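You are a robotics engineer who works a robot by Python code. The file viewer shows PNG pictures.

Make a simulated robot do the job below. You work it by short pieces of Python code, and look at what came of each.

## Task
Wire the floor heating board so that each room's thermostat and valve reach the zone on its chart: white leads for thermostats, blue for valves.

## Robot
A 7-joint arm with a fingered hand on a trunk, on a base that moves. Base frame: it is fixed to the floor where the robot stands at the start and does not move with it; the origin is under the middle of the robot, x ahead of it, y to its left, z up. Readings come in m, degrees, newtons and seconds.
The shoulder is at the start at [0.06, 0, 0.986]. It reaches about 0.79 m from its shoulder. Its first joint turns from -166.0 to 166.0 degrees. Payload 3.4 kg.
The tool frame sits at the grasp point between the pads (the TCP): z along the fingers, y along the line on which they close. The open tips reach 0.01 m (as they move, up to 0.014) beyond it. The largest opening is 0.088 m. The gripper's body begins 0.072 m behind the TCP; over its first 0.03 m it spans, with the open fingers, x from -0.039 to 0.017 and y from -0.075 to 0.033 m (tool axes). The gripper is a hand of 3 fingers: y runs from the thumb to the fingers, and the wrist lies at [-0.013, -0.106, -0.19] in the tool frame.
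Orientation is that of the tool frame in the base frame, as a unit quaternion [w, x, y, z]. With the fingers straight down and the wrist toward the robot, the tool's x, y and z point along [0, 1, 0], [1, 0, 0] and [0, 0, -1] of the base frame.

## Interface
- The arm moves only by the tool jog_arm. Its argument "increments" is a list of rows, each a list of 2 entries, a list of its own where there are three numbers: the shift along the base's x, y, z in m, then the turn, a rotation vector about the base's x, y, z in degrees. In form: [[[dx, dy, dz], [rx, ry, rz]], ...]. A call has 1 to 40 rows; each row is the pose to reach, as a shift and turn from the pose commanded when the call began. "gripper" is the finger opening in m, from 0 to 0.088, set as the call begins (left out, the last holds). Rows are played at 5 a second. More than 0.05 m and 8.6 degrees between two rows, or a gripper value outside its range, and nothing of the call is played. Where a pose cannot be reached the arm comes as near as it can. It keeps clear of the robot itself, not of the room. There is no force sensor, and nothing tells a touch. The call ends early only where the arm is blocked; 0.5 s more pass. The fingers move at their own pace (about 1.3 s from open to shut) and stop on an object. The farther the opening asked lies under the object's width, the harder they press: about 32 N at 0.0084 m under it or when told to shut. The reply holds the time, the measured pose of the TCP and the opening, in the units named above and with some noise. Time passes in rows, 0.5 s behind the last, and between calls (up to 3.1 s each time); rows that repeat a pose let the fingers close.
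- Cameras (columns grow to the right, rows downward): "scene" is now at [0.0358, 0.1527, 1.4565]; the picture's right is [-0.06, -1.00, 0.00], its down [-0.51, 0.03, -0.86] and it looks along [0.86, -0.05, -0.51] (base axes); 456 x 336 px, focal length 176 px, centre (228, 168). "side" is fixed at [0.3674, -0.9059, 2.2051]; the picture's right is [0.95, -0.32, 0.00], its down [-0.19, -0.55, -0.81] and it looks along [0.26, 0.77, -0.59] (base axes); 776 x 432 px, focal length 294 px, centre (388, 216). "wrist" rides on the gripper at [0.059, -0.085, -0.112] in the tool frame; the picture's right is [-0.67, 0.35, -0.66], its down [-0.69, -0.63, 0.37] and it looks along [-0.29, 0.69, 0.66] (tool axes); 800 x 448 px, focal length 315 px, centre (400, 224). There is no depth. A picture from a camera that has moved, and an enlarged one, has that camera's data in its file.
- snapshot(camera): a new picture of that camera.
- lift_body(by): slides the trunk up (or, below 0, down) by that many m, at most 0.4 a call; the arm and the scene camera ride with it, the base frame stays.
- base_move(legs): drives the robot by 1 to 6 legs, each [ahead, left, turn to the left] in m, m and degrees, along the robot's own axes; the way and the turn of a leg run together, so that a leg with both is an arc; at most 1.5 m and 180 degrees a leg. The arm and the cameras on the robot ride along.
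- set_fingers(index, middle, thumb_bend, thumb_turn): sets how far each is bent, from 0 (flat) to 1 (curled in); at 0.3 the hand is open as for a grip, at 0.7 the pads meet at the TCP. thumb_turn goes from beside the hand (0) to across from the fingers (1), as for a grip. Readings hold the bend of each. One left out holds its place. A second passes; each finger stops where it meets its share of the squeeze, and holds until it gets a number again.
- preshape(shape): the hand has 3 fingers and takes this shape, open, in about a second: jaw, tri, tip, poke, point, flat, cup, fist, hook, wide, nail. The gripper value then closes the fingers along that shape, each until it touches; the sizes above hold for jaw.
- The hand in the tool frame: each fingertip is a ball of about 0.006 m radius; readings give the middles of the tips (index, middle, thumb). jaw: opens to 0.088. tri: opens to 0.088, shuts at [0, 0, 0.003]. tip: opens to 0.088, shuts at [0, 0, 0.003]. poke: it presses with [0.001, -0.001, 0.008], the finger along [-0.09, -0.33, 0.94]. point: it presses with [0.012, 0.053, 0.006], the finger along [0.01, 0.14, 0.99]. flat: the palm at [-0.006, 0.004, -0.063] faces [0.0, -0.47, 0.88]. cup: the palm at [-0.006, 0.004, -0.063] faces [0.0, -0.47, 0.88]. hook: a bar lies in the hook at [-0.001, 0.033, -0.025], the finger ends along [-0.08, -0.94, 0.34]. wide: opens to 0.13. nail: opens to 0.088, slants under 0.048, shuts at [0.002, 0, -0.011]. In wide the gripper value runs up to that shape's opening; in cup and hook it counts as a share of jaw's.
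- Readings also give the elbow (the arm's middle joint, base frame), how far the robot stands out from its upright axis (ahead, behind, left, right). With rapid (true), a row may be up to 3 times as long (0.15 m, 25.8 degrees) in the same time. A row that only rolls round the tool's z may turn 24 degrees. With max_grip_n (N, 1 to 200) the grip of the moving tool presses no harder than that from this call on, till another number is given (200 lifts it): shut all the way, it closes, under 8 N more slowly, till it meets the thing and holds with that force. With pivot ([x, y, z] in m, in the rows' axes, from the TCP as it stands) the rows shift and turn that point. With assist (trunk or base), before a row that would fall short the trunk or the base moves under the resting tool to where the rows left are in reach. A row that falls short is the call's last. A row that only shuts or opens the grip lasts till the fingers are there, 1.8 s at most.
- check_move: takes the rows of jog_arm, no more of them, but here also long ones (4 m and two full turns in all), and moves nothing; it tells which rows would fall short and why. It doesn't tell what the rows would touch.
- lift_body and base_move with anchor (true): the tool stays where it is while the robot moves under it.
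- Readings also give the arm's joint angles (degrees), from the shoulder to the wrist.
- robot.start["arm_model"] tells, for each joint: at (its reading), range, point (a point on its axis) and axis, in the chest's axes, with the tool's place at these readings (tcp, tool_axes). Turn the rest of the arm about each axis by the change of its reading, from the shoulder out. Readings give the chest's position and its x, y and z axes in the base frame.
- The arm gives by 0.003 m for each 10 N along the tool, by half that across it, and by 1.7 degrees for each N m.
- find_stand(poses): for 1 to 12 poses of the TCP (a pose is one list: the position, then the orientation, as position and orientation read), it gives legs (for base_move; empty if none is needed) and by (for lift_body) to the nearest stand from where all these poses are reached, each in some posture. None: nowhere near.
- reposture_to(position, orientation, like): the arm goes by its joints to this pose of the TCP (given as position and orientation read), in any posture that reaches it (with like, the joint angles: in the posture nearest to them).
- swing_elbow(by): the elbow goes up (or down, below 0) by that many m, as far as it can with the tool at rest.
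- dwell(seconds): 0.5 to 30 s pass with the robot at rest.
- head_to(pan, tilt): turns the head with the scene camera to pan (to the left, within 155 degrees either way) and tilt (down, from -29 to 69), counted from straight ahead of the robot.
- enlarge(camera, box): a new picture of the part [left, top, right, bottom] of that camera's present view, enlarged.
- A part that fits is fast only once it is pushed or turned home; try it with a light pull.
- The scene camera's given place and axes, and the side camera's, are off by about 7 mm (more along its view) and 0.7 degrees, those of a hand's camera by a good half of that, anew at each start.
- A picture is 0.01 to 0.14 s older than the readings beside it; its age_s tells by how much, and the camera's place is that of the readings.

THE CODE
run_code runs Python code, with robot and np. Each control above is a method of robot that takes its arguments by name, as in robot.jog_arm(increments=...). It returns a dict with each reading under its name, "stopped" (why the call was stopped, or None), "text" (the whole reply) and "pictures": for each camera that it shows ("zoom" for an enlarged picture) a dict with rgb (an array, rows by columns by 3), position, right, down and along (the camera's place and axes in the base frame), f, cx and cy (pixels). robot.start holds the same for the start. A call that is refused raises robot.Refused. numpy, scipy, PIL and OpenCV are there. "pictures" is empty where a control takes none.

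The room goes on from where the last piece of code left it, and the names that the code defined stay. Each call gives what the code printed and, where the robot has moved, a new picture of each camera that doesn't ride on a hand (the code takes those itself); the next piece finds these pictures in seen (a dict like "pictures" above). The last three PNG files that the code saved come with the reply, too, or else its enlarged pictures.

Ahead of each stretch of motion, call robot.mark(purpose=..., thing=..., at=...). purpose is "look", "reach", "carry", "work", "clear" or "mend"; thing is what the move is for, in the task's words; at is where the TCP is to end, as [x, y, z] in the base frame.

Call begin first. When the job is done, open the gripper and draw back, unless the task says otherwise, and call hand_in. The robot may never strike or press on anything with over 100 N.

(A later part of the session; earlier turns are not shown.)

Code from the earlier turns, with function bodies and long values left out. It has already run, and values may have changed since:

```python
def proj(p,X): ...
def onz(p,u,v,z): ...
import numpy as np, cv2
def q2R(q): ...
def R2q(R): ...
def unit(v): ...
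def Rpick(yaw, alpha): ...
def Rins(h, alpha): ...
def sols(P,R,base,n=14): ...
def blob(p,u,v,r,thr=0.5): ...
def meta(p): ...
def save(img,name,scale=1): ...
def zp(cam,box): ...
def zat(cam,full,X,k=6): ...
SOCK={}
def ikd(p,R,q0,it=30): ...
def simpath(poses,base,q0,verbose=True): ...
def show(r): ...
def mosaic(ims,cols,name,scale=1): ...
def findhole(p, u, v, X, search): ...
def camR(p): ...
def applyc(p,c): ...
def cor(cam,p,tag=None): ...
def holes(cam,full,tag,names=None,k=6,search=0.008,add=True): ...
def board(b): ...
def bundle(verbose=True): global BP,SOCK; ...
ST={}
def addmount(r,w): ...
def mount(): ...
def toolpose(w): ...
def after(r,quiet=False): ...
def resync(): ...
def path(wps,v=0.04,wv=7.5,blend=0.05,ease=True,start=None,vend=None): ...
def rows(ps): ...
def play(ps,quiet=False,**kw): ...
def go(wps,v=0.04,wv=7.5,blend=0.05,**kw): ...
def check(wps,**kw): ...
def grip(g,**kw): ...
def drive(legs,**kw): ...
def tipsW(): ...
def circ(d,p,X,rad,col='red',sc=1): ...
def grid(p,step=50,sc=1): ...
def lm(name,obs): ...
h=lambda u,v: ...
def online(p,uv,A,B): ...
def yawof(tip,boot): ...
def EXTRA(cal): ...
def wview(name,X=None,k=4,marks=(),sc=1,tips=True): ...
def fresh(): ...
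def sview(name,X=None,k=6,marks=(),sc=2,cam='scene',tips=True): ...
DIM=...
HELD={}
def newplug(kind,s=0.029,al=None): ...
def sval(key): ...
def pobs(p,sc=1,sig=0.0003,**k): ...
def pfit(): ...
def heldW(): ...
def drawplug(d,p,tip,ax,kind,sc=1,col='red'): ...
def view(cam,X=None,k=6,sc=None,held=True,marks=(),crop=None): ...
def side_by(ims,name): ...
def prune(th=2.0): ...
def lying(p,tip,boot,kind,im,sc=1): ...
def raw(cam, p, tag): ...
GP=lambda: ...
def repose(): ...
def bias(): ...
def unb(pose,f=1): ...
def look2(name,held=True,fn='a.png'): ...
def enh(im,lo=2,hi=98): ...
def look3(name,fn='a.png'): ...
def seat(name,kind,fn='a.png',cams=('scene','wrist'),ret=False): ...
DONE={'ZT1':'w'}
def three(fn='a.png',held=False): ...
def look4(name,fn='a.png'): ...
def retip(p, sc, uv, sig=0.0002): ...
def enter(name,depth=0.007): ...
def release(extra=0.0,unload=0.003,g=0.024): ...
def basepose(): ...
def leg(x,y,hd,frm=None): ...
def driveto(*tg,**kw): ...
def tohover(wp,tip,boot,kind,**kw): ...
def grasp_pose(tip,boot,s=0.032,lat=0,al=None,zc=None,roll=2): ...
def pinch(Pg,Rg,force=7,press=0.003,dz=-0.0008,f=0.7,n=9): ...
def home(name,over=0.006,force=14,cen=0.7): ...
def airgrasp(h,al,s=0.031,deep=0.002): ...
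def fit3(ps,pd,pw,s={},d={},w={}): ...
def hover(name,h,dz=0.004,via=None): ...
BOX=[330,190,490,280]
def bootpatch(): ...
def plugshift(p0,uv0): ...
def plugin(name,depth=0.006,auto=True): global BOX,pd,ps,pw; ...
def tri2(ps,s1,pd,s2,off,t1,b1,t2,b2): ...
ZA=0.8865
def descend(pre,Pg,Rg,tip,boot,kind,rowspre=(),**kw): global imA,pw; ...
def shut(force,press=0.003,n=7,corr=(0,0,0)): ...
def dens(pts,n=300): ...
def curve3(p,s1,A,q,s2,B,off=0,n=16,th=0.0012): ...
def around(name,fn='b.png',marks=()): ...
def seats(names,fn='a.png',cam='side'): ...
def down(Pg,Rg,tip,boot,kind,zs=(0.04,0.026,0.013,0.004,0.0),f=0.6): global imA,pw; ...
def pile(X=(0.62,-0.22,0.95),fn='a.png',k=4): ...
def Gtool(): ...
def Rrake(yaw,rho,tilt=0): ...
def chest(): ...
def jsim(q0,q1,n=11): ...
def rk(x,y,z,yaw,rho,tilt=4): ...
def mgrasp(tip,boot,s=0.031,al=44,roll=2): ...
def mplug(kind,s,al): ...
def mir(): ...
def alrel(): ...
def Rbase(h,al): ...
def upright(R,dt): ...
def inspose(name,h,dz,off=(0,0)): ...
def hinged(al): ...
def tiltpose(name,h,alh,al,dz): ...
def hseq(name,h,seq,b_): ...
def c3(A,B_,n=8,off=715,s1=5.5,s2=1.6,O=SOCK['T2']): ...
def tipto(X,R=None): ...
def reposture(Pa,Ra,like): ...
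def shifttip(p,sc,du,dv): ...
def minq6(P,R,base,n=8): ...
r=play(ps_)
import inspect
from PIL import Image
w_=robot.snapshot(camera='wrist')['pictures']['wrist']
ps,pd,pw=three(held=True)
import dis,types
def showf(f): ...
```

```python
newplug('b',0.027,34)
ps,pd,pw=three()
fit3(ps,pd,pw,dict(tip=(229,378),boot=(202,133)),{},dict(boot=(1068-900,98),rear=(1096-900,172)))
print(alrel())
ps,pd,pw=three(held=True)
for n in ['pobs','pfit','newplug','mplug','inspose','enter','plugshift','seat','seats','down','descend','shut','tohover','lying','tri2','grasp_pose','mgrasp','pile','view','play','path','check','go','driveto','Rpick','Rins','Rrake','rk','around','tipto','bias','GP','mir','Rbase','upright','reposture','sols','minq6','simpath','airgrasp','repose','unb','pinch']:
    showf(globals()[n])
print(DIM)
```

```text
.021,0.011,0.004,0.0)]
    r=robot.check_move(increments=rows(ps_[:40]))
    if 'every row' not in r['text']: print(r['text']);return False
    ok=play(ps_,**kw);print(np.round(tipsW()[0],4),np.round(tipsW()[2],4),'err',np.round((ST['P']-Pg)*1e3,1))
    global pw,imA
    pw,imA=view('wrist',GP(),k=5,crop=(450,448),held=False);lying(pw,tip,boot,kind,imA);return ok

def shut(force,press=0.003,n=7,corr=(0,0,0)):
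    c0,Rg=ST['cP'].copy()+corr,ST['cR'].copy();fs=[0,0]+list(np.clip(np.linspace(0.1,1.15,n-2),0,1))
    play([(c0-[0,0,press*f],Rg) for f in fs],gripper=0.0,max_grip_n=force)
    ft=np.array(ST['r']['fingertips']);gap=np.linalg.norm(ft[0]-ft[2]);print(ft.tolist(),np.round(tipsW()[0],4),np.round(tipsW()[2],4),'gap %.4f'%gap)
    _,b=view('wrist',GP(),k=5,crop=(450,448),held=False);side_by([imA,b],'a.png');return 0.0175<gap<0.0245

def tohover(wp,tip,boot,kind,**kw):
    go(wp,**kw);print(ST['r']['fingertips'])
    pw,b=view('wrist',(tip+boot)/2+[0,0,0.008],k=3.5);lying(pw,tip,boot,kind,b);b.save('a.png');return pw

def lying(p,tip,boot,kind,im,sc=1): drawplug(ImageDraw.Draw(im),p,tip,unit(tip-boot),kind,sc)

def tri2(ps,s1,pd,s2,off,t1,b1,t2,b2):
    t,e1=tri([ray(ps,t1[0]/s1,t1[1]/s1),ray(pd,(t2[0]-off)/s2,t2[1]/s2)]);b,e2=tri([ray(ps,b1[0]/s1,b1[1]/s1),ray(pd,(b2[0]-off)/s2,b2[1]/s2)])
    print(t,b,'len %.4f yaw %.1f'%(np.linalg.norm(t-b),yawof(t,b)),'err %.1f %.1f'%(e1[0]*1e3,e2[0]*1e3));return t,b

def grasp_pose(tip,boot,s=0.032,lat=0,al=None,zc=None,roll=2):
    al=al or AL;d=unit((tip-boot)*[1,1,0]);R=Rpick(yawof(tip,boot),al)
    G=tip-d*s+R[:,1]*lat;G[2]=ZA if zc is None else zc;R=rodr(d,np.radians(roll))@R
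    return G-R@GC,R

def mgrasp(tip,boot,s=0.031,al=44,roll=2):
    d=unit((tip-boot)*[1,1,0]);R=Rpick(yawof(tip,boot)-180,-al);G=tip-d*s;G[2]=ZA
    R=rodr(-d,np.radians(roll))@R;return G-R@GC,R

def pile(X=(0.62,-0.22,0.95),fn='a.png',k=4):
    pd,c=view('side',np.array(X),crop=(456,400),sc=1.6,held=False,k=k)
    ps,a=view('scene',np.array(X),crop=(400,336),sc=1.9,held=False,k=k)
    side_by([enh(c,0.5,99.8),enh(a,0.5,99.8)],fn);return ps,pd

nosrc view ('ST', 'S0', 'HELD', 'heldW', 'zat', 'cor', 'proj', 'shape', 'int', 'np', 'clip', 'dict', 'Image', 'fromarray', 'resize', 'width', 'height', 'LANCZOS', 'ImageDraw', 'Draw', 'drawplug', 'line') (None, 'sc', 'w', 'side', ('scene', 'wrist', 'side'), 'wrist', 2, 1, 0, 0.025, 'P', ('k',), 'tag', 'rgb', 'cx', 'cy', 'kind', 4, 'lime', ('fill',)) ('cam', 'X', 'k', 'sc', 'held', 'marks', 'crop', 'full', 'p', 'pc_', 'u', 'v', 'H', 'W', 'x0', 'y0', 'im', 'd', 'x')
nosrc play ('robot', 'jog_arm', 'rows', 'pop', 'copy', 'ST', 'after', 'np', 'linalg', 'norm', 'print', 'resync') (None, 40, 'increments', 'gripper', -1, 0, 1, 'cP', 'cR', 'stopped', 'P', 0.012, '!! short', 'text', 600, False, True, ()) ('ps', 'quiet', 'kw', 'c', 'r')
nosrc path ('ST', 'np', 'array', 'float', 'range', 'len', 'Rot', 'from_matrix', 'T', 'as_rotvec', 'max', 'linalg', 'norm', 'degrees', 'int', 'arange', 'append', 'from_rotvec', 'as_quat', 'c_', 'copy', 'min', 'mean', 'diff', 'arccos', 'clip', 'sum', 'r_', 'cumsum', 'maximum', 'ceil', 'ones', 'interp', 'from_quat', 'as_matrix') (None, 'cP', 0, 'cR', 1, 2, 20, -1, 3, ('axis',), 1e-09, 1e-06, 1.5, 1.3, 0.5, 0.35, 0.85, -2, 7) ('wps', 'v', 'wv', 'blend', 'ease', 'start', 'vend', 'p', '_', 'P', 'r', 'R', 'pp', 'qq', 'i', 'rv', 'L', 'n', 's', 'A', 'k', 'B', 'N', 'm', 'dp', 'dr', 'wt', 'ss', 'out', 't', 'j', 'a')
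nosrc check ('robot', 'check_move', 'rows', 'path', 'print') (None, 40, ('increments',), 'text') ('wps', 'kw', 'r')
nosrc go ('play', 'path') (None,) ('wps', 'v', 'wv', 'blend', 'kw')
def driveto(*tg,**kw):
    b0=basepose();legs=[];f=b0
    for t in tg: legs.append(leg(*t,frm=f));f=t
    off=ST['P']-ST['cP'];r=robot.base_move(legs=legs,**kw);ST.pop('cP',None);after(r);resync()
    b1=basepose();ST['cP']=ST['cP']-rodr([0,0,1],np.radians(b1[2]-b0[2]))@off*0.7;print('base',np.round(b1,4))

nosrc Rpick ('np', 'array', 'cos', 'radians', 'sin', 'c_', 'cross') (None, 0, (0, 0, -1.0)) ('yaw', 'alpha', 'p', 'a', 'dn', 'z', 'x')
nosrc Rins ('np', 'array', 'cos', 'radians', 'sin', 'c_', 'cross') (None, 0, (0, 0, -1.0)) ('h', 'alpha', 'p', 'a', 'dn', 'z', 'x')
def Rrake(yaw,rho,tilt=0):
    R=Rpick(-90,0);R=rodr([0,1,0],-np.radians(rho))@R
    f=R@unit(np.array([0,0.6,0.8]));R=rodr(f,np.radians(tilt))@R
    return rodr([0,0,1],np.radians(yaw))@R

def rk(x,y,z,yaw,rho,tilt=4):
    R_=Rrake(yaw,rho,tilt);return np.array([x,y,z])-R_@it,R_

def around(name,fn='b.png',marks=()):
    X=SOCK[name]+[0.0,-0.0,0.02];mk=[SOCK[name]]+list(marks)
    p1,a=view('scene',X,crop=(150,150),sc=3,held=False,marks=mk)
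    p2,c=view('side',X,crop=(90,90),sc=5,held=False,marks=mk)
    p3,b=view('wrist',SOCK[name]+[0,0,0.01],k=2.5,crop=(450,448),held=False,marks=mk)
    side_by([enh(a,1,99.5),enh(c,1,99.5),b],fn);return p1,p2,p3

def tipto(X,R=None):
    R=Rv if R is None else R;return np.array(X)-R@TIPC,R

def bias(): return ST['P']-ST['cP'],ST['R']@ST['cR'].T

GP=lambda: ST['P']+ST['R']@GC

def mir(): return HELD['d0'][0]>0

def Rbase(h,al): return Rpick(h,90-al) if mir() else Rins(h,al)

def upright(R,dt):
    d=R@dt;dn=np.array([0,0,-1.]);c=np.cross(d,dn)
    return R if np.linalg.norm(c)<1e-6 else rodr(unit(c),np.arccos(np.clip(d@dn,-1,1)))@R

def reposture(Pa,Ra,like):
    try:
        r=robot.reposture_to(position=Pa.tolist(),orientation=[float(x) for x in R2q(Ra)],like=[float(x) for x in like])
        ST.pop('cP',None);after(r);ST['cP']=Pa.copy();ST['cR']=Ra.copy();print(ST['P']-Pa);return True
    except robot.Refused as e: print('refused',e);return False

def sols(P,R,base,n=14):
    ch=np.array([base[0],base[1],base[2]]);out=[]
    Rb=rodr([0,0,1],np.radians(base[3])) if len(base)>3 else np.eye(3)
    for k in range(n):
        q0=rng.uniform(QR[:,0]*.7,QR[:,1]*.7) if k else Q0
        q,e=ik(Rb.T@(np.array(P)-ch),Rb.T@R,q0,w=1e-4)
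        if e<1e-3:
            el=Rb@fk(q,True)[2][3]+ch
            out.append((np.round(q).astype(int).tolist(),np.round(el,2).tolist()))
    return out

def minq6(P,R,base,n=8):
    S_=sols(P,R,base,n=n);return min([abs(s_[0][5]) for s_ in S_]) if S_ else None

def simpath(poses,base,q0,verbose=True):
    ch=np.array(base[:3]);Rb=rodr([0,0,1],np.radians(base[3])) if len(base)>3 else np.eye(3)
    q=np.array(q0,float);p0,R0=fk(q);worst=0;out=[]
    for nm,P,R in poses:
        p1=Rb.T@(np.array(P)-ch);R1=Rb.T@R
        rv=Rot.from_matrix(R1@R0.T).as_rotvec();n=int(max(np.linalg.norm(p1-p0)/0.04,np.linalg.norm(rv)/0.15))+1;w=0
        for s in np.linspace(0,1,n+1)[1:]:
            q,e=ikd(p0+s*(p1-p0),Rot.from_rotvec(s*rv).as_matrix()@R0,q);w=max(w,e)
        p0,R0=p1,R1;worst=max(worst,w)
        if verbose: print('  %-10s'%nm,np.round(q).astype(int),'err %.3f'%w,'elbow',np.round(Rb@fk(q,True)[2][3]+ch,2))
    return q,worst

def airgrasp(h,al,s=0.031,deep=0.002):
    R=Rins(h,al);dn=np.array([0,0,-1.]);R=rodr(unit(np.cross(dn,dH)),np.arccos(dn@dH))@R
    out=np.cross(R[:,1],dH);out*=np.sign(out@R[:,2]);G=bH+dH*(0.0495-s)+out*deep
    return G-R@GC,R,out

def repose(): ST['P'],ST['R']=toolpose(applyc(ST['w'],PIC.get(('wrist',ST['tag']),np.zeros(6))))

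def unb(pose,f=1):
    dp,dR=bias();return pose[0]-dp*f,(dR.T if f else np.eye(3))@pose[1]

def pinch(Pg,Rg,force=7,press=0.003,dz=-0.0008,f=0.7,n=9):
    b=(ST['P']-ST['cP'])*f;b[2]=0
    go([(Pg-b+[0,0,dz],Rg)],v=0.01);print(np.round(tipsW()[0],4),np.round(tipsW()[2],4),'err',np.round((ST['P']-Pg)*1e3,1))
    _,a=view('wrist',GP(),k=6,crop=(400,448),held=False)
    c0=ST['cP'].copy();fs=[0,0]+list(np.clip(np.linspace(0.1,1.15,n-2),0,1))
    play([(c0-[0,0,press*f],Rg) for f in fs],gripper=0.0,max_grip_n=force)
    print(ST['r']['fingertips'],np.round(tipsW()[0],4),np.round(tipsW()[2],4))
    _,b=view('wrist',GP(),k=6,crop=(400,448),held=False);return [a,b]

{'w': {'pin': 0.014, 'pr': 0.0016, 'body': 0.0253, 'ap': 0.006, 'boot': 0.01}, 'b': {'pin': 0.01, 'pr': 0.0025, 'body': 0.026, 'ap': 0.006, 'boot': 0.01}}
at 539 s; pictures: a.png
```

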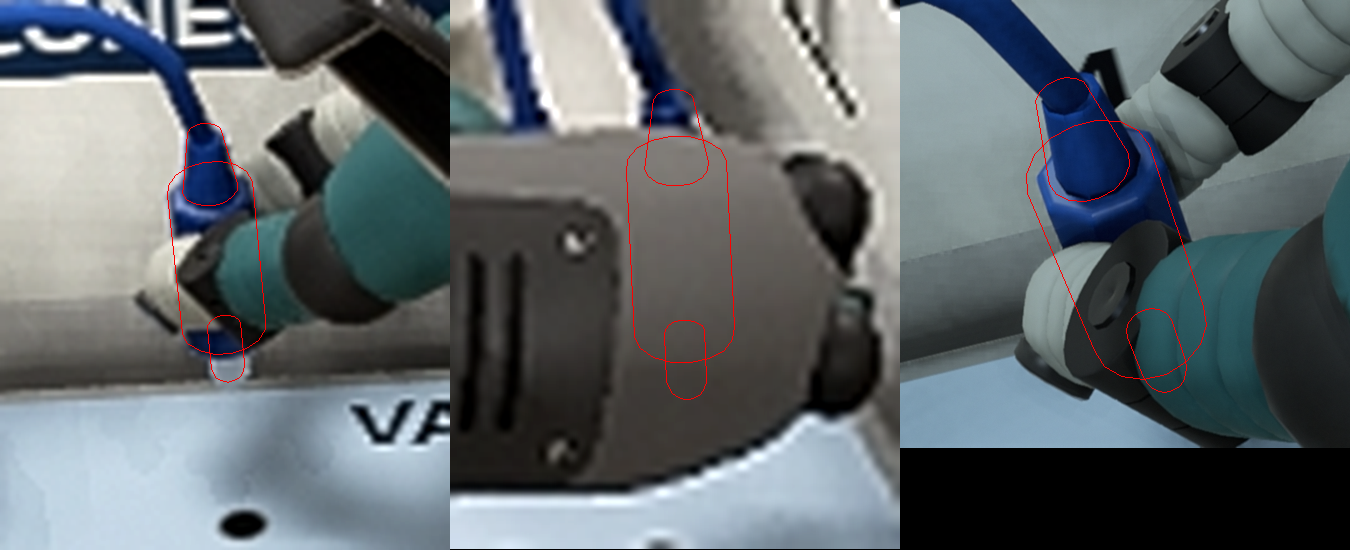

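```python
print(heldW(),alrel(),HELD['tip'],HELD['d'])
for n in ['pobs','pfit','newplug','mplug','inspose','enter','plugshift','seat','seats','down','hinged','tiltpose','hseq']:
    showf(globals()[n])
```

```text
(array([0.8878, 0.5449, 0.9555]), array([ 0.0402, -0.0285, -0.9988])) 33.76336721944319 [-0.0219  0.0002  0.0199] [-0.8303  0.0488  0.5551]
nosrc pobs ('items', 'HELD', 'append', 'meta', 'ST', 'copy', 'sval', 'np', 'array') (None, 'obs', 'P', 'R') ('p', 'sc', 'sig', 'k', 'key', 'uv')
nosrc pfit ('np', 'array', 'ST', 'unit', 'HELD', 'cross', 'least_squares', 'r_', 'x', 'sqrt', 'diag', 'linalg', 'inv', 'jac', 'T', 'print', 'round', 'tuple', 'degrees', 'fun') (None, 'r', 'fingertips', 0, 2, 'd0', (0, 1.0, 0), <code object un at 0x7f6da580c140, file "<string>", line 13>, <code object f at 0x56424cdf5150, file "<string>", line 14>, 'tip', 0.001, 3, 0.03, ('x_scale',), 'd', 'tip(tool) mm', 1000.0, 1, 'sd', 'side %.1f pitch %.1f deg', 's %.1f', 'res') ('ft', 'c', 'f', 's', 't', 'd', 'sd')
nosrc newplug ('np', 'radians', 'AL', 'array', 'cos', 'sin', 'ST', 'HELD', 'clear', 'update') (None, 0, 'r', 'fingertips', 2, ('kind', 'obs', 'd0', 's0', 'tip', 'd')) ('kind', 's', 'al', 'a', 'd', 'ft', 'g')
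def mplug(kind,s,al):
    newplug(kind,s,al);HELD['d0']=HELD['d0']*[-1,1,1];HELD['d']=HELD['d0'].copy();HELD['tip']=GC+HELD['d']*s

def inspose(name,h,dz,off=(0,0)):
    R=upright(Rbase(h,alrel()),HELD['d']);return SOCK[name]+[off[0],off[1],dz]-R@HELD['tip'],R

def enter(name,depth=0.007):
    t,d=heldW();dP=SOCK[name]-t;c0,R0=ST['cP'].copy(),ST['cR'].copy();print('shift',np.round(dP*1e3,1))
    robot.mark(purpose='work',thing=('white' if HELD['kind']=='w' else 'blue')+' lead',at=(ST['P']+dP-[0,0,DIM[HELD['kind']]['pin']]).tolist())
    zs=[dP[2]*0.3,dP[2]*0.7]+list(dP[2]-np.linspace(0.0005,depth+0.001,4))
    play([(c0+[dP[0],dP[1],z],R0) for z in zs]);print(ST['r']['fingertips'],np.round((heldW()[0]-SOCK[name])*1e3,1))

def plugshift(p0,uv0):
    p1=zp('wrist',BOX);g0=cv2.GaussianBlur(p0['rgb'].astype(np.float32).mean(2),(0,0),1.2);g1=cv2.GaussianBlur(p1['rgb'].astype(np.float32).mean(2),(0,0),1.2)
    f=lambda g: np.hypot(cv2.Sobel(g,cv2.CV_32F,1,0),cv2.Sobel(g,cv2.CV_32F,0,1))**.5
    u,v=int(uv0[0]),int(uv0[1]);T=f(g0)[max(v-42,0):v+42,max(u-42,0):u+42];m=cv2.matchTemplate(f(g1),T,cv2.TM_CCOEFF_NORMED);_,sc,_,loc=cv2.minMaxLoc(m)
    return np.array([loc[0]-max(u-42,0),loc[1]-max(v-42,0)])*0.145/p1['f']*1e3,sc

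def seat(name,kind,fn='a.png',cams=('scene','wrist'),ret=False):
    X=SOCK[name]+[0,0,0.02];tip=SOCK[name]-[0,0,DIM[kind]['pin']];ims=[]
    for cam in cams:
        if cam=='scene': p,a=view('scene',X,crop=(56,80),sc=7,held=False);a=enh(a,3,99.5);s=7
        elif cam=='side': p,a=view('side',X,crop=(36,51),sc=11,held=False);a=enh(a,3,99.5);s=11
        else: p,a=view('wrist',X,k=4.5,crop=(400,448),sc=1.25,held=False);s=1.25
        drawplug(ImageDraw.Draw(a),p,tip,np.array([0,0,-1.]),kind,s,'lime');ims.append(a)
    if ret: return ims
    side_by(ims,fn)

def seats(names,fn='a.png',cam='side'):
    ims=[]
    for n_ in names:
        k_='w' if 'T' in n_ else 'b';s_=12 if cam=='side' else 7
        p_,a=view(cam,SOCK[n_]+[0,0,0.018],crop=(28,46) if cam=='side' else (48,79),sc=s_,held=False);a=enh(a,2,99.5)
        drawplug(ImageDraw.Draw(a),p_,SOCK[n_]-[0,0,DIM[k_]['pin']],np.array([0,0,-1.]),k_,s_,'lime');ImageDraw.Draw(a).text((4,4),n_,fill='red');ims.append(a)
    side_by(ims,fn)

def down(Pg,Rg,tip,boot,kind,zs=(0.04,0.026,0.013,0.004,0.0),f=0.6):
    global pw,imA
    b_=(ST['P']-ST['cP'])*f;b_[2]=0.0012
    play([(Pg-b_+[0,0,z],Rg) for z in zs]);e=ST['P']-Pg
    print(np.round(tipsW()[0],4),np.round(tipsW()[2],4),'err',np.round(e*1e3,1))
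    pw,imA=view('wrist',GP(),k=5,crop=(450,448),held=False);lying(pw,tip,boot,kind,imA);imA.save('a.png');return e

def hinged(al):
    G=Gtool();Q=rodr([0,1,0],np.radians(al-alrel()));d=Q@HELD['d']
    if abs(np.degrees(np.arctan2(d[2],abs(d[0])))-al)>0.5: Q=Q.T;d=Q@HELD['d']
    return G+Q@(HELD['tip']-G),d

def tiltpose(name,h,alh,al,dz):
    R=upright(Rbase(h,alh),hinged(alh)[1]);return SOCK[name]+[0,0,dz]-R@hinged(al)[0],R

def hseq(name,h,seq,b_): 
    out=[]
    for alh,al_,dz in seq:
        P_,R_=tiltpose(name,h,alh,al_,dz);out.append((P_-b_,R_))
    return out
at 539 s; pictures: none, as the robot has not moved
```

```python
P1,R1=inspose('ZV2',62,0.004);check([(P1,R1),(P1-[0,0,0.022],R1)])
robot.mark(purpose='carry',thing='blue lead',at=P1.tolist())
hover('ZV2',62)
ps,pd,pw=look4('ZV2')
```

```text
every row is in reach
fingertips at the last pose, as now bent (base frame): [[0.894, 0.538, 0.938], [0.863, 0.502, 0.961], [0.874, 0.547, 0.939]]
t 539.8 P [0.8828 0.5387 0.9609] gap 0.0033 q [  6  33  24  89 -31  -1  87] | off mm [ 2.1 -0.9 -1.8] deg [ 0. -0. -0.]
[[0.0007, 0.0087, 0.004], [-0.0074, -0.0022, -0.0476], [-0.001, -0.0115, 0.0033]]
tip-hole mm [-0.5 -0.6  1.2] axis [ 0.0002  0.0007 -1.    ]
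at 540 s; pictures: scene, side, a.png
```

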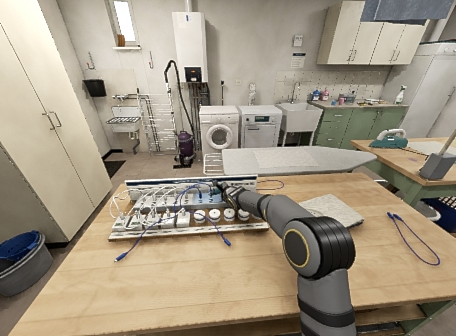

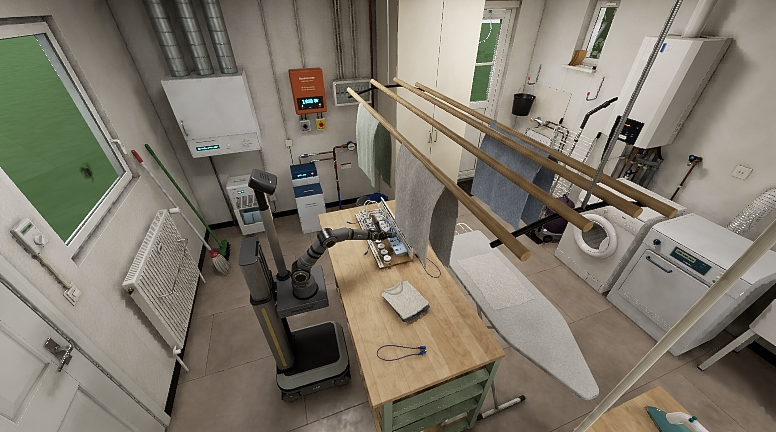

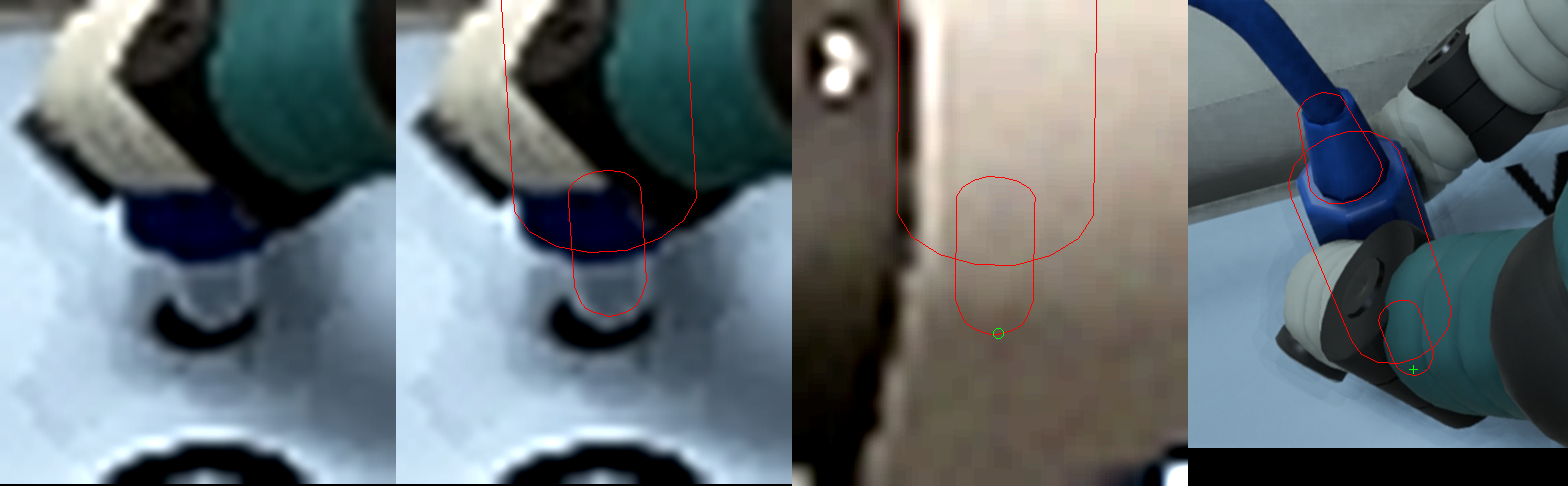

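```python
shifttip(ps,11,0,8)
def plugin(name,depth=0.006,auto=True,force=16):
    global BOX
    t,d=heldW();D=DIM[HELD['kind']];Xr=t-d*(D['pin']+D['body']+0.002);u,v=proj(cor('wrist',ST['w']),Xr);BOX=[u-80,v-45,u+80,v+45]
    p0=zp('wrist',BOX);uv0=proj(cor('wrist',p0),Xr)
    enter(name,depth);sh,sc=plugshift(p0,uv0);dz=(heldW()[0]-SOCK[name])[2];print('plug shift mm',sh.round(1),'score %.2f'%sc,'depth %.1f'%(dz*1e3))
    if auto and np.linalg.norm(sh)<1.8 and sc>0.45 and dz<-0.0030:
        home(name,force=force);DONE[name]=HELD['kind'];print('shift after',plugshift(p0,uv0));seat(name,HELD['kind'],cams=('scene','side','wrist'));return True
    global ps,pd,pw
    ps,pd,pw=look4(name);return False
print(plugin('ZV2',depth=0.005))
```

```text
retip [-0.3  0.  -0.4]
shift [ 0.9  0.6 -0.8]
t 541.6 P [0.8828 0.5404 0.9559] gap 0.0044 q [  4  34  22  89 -31  -2  87] | off mm [1.3 0.1 0.1] deg [ 0.  -0.1 -0.1]
[[0.0013, 0.0093, 0.0036], [-0.0069, -0.0023, -0.0474], [-0.0009, -0.0108, 0.0014]] [-0.8  1.1 -4.2]
plug shift mm [0.2 0. ] score 0.87 depth -4.2
t 543.1 P [0.8835 0.5396 0.9481] gap 0.0028 q [  3  34  20  90 -30  -4  87] | off mm [1.4 0.1 4.2] deg [ 0.3 -0.4 -0.1]
[[0.0011, 0.0082, 0.0036], [-0.0069, -0.0009, -0.0488], [0.0007, -0.0096, 0.0025]] [  0.    0.4 -11.9]
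shift after (array([ 0.185 , -1.3876]), 0.722491443157196)
True
at 543 s; pictures: scene, side, a.png
```

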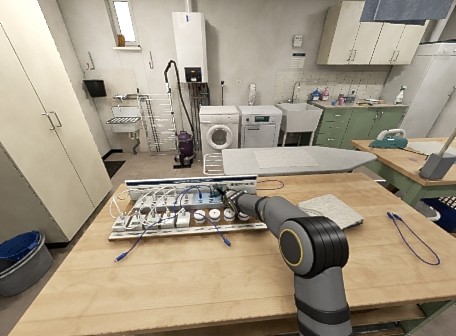

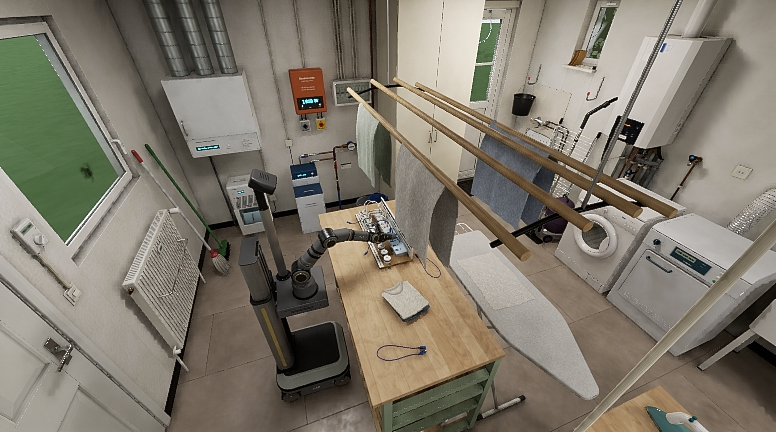

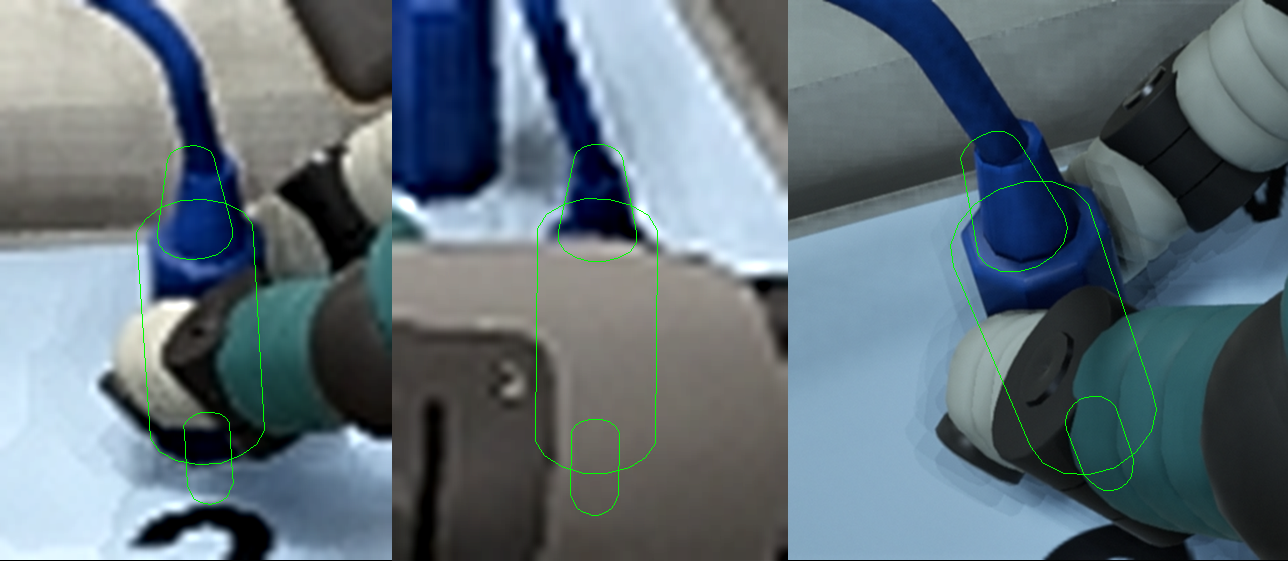

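```python
X=np.array([0.64,0.47,0.886])
ps,a=view('scene',X,crop=(200,200),sc=3,held=False);pd,c=view('side',X,crop=(120,120),sc=5,held=False)
side_by([enh(a,1,99.5),enh(c,1,99.5)],'a.png')
pile((0.75,0.6,0.93),'b.png',4);print(basepose())
```

```text
(np.float64(0.21467456620952532), np.float64(0.35661555744833767), np.float64(-1.100219345342998))
at 543 s; pictures: a.png, b.png
```

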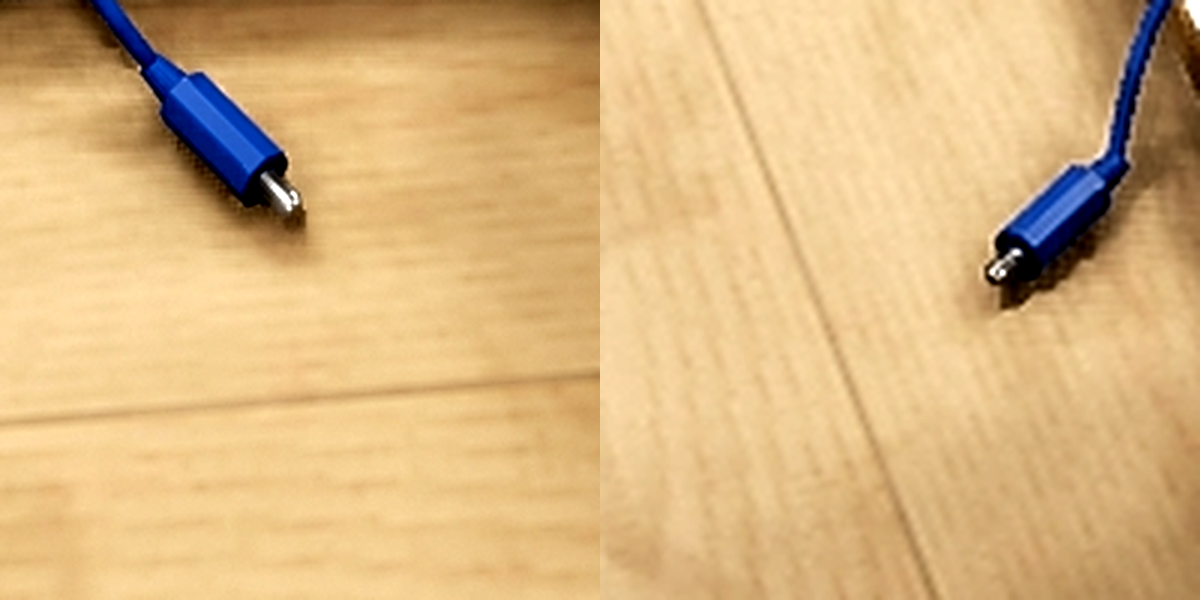

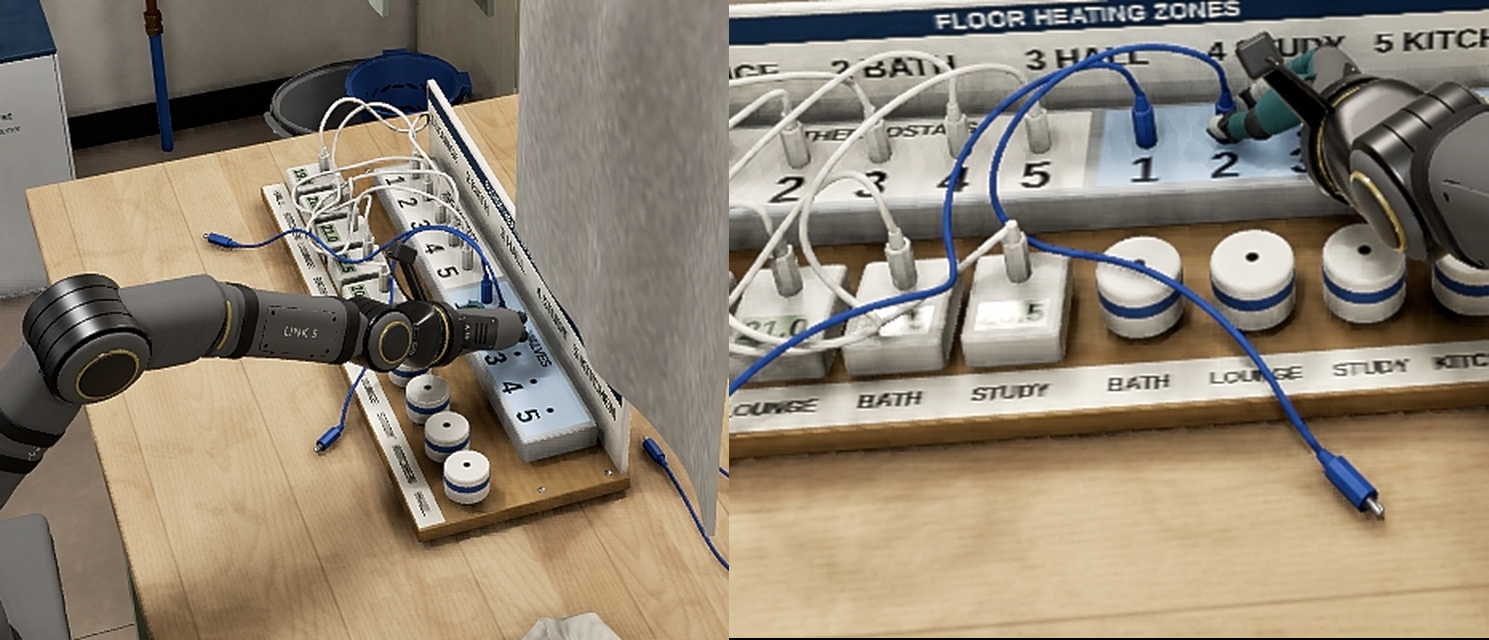

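```python
ps,a=view('scene',X,crop=(200,200),sc=3,held=False);pd,c=view('side',X,crop=(120,120),sc=5,held=False)
tip,boot=tri2(ps,3,pd,5,600,(294,207),(150,65),(993,274),(1120,158))
print(onz(ps,294/3,207/3,ZA),onz(ps,150/3,65/3,ZA),onz(pd,393/5,274/5,ZA),onz(pd,520/5,158/5,ZA))
b0=basepose()
for al in (42,45):
    Pg,Rg=grasp_pose(tip,boot,s=0.028,al=al)
    for by in (0.356,0.45,0.55):
        print(al,by,minq6(Pg,Rg,(0.215,by,0.985,0)))
for h in (35,42,50):
    P1,R1=inspose('V1',h,0.004)
    for by in (0.356,0.45,0.55):
        print('V1',h,by,minq6(P1,R1,(0.215,by,0.985,0)),np.degrees(np.arctan2(0.587-by-0.15,0.776-0.25)))
print(ST['w'].keys(), ST['r'].keys())
```

```text
[0.6596 0.4699 0.8876] [0.6952 0.497  0.8869] len 0.0447 yaw -142.8 err 0.2 0.4
[0.6602 0.4698 0.8865] [0.6951 0.4968 0.8865] [0.6601 0.4712 0.8865] [0.6956 0.4978 0.8865]
42 0.356 95
42 0.45 80
42 0.55 66
45 0.356 98
45 0.45 82
45 0.55 68
V1 35 0.356 8 8.754347373858538
V1 35 0.45 19 -1.4157671732032144
V1 35 0.55 13 -12.124509523779938
V1 42 0.356 1 8.754347373858538
V1 42 0.45 8 -1.4157671732032144
V1 42 0.55 11 -12.124509523779938
V1 50 0.356 5 8.754347373858538
V1 50 0.45 11 -1.4157671732032144
V1 50 0.55 9 -12.124509523779938
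dict_keys(['position', 'right', 'down', 'along', 'f', 'cx', 'cy', 'age_s', 'rgb']) dict_keys(['stopped', 'text', 'time_s', 'position', 'orientation', 'finger_gap', 'shape', 'bend', 'fingertips', 'joint angles', 'elbow', "joints allow a turn about the tool's z of", 'trunk travel left (down, up)', 'robot x, y, heading', 'stands out', 'chest position', 'chest axes', 'head pan, tilt', 'pictures'])
at 543 s; pictures: 1419_zoom.png, 1420_zoom.png
```

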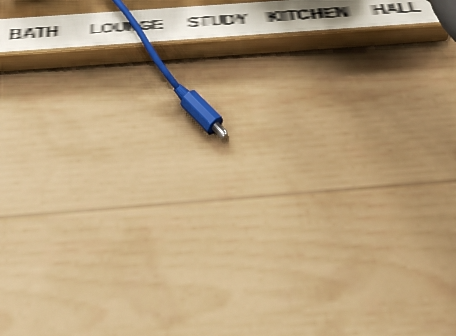

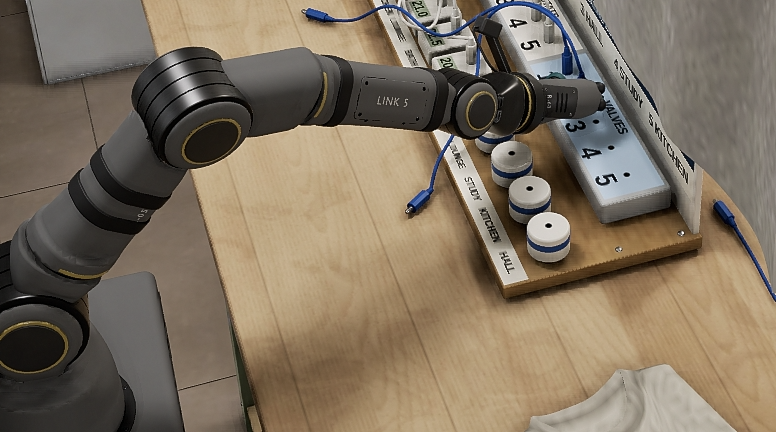

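```python
tip[2]=boot[2]=ZA
print({k:np.round(v,4).tolist() for k,v in SOCK.items()})
CAMC=np.array([0.063,-0.094,-0.121])
for al in (36,39,42):
  for roll in (2,5,-5):
    Pg,Rg=grasp_pose(tip,boot,s=0.028,al=al,roll=roll)
    print(al,roll,np.round(Pg+Rg@CAMC,3),'body',[np.round(Pg+Rg@np.array([0.017,y,-0.072]),3).tolist() for y in (-0.075,0.033)])
p,a=view('scene',SOCK['T5']+[-0.02,-0.03,0],crop=(300,240),sc=3,held=False,marks=[np.array([0.74,0.63,0.899]),np.array([0.74,0.63,0.92]),np.array([0.75,0.63,0.899]),SOCK['T5']]);a.save('a.png')
```

```text
{'ZT1': [0.8789, 0.8359, 0.9304], 'ZT2': [0.8797, 0.7899, 0.9304], 'ZT3': [0.8806, 0.7439, 0.9304], 'ZT4': [0.8814, 0.6978, 0.9304], 'ZT5': [0.8823, 0.6518, 0.9304], 'ZV1': [0.8834, 0.5898, 0.9304], 'ZV2': [0.8843, 0.5438, 0.9304], 'ZV3': [0.8851, 0.4978, 0.9304], 'ZV4': [0.8859, 0.4518, 0.9304], 'ZV5': [0.8868, 0.4057, 0.9304], 'T1': [0.7828, 0.8871, 0.9244], 'T2': [0.7839, 0.8281, 0.9244], 'T3': [0.785, 0.7691, 0.9244], 'T4': [0.7861, 0.7101, 0.9244], 'T5': [0.7872, 0.6511, 0.9244], 'V1': [0.7764, 0.5868, 0.9385], 'V2': [0.7774, 0.5278, 0.9385], 'V3': [0.7785, 0.4688, 0.9385], 'V4': [0.7796, 0.4098, 0.9385], 'V5': [0.7807, 0.3507, 0.9385]}
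36 2 [0.723 0.637 0.947] body [[0.682, 0.582, 0.935], [0.747, 0.496, 0.939]]
36 5 [0.721 0.64  0.942] body [[0.681, 0.584, 0.931], [0.746, 0.498, 0.94]]
36 -5 [0.728 0.631 0.958] body [[0.686, 0.577, 0.944], [0.751, 0.491, 0.934]]
39 2 [0.725 0.639 0.94 ] body [[0.684, 0.583, 0.932], [0.749, 0.498, 0.935]]
39 5 [0.724 0.641 0.935] body [[0.683, 0.585, 0.928], [0.748, 0.5, 0.937]]
39 -5 [0.73  0.633 0.951] body [[0.688, 0.579, 0.941], [0.753, 0.493, 0.931]]
42 2 [0.728 0.641 0.933] body [[0.686, 0.585, 0.928], [0.751, 0.499, 0.932]]
42 5 [0.726 0.643 0.928] body [[0.685, 0.587, 0.924], [0.75, 0.501, 0.934]]
42 -5 [0.732 0.636 0.945] body [[0.69, 0.58, 0.937], [0.755, 0.495, 0.928]]
at 543 s; pictures: a.png
```

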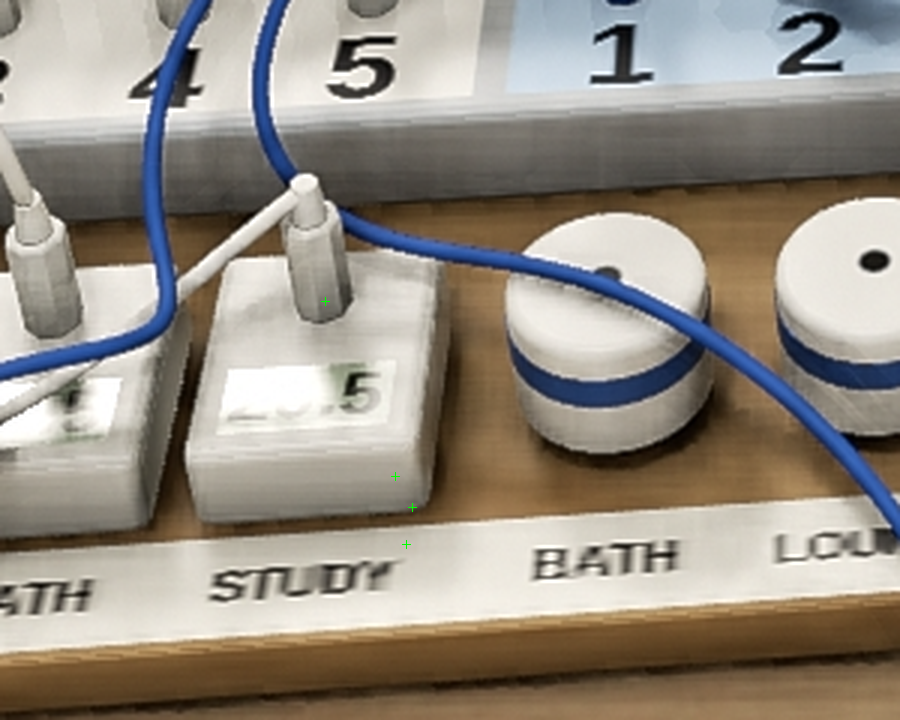

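```python
Pg,Rg=grasp_pose(tip,boot,s=0.028,al=40,roll=1)
HELD.clear();pre,back=release(unload=0.005)
wp=[back,(np.array([0.79,0.49,1.03]),Rpick(-124,-35)),(np.array([0.70,0.48,1.0]),Rpick(-138,20)),(Pg+[0,0,0.055],Rg)]
ps_=pre+path(wp,start=pre[-1],blend=0.03)
r=robot.check_move(increments=rows(ps_[:40]));print(len(ps_),r['text'][:300])
if 'every row' in r['text']:
    robot.mark(purpose='clear',thing='blue lead',at=back[0].tolist())
    robot.mark(purpose='reach',thing='blue lead',at=Pg.tolist())
    play(ps_,gripper=0.023)
    pw,b=view('wrist',(tip+boot)/2+[0,0,0.008],k=3.5);lying(pw,tip,boot,'b',b);b.save('a.png')
    seats(['ZV1','ZV2'],'b.png','scene');print(tipsW())
```

```text
18 every row is in reach
fingertips at the last pose, as now bent (base frame): [[0.688, 0.48, 0.939], [0.704, 0.505, 0.985], [0.678, 0.495, 0.941]]
t 547.5 P [0.6838 0.4884 0.9401] gap 0.0231 q [-20  48  27  59 -58 114  78] | off mm [-0.   1.3 -3.9] deg [-0.   0.2  0.1]
[array([0.6932, 0.4732, 0.9382]), array([0.697 , 0.5024, 0.9752]), array([0.6706, 0.5026, 0.9375])]
at 547 s; pictures: scene, side, a.png, b.png
```

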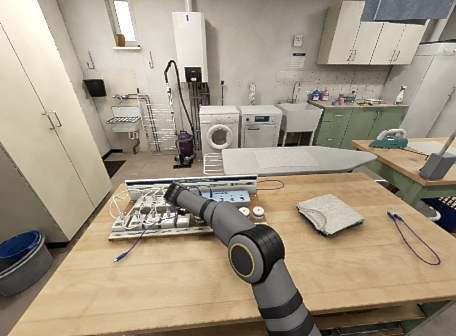

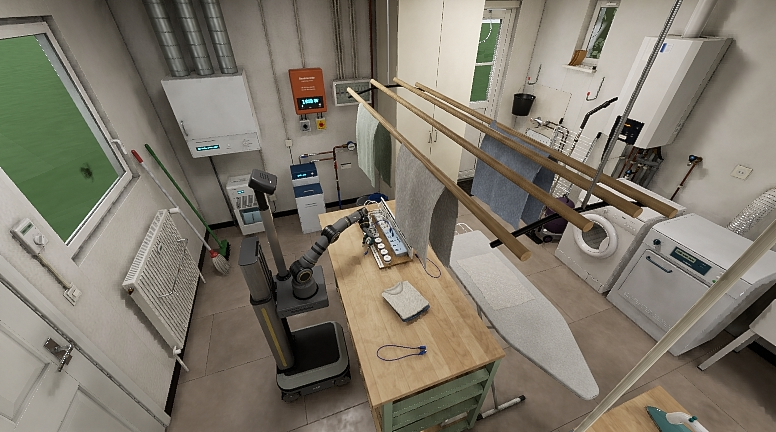

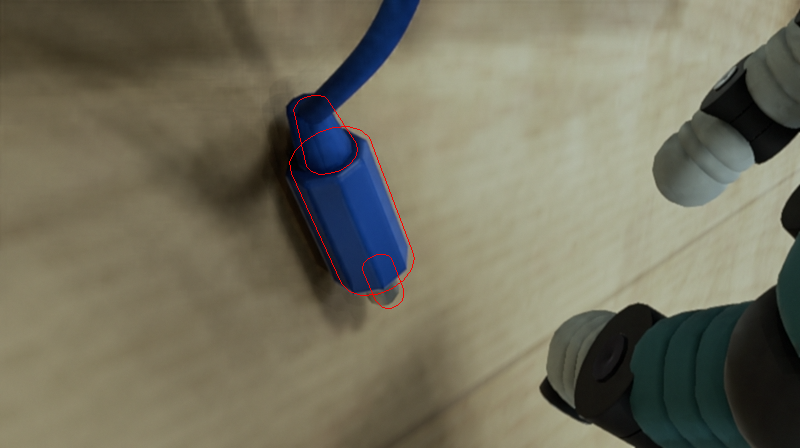

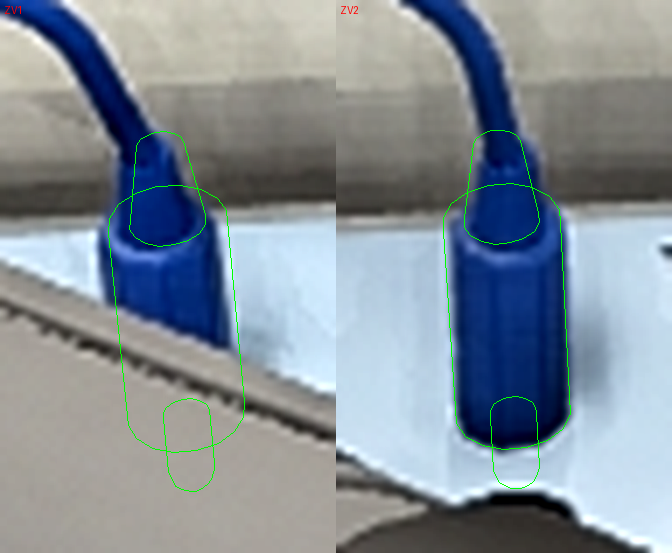

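```python
r=robot.check_move(increments=rows([(Pg+[0,0,z],Rg) for z in (0.04,0.026,0.013,0.004,0.0,-0.003)]));print(r['text'][:300])
if 'every row' in r['text']:
    e=down(Pg,Rg,tip,boot,'b')
```

```text
every row is in reach
fingertips at the last pose, as now bent (base frame): [[0.694, 0.472, 0.883], [0.698, 0.502, 0.92], [0.672, 0.501, 0.882]]
t 548.8 P [0.6849 0.49   0.8888] gap 0.0232 q [-22  52  22  63 -55 108  82] | off mm [1.1 3.6 1. ] deg [0.  0.  0.1]
[0.6943 0.4748 0.8869] [0.6721 0.5038 0.8876] err [ 1.1  2.9 -0.2]
at 549 s; pictures: scene, side, a.png
```

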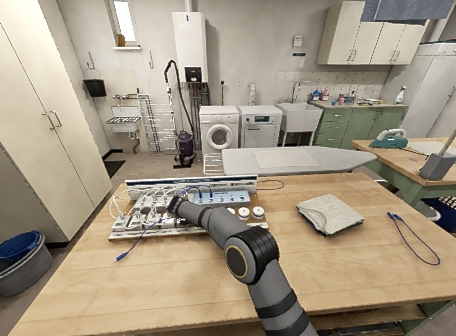

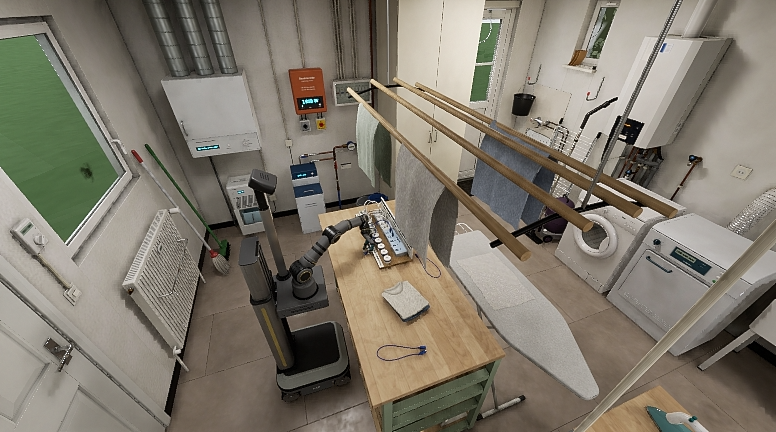

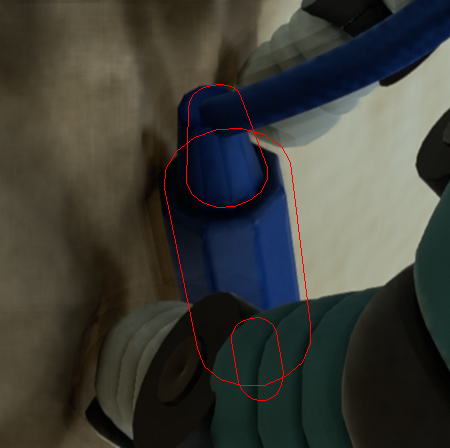

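```python
ok=shut(9,corr=(-0.001,-0.0018,0))
if ok:
    newplug('b',0.028,33)
    P1,R1=inspose('V1',52,0.028)
    c0,R0=ST['cP'].copy(),ST['cR'].copy()
    wp=[(c0+[0,0,0.045],R0),(np.array([0.715,0.53,1.02]),Rpick(-135,0)),(P1+[-0.012,-0.008,0.035],R1),(P1,R1)]
    ps_=path(wp,v=0.03,wv=6.5,blend=0.03);r=robot.check_move(increments=rows(ps_[:40]));print(len(ps_),r['text'][:200])
    if 'every row' in r['text']:
        robot.mark(purpose='carry',thing='blue lead',at=P1.tolist());play(ps_)
        ft=np.array(ST['r']['fingertips']);print('gap',np.linalg.norm(ft[0]-ft[2]))
        pile((0.78,0.6,0.95),'b.png',4);ps,pd,pw=three('c.png',held=True)
```

```text
t 550.6 P [0.6845 0.4847 0.8905] gap 0.0039 q [-22  51  22  63 -55 108  82] | off mm [1.6 0.2 5.7] deg [-0.5 -0.5  0.1]
[[-0.0002, 0.0108, 0.0058], [-0.0072, -0.0031, -0.0443], [-0.0007, -0.0091, 0.0018]] [0.688  0.4737 0.8865] [0.6776 0.4909 0.8893] gap 0.0203
19 every row is in reach
fingertips at the last pose, as now bent (base frame): [[0.786, 0.582, 0.993], [0.747, 0.554, 1.014], [0.769, 0.592, 0.995]]
t 555.2 P [0.7752 0.5852 0.9962] gap 0.0027 q [  35   28   74  114 -115   37  173] | off mm [ 1.3  0.1 -0.8] deg [-0.1 -0.1  0. ]
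gap 0.019244219911443542
at 555 s; pictures: scene, side, a.png, b.png, c.png
```

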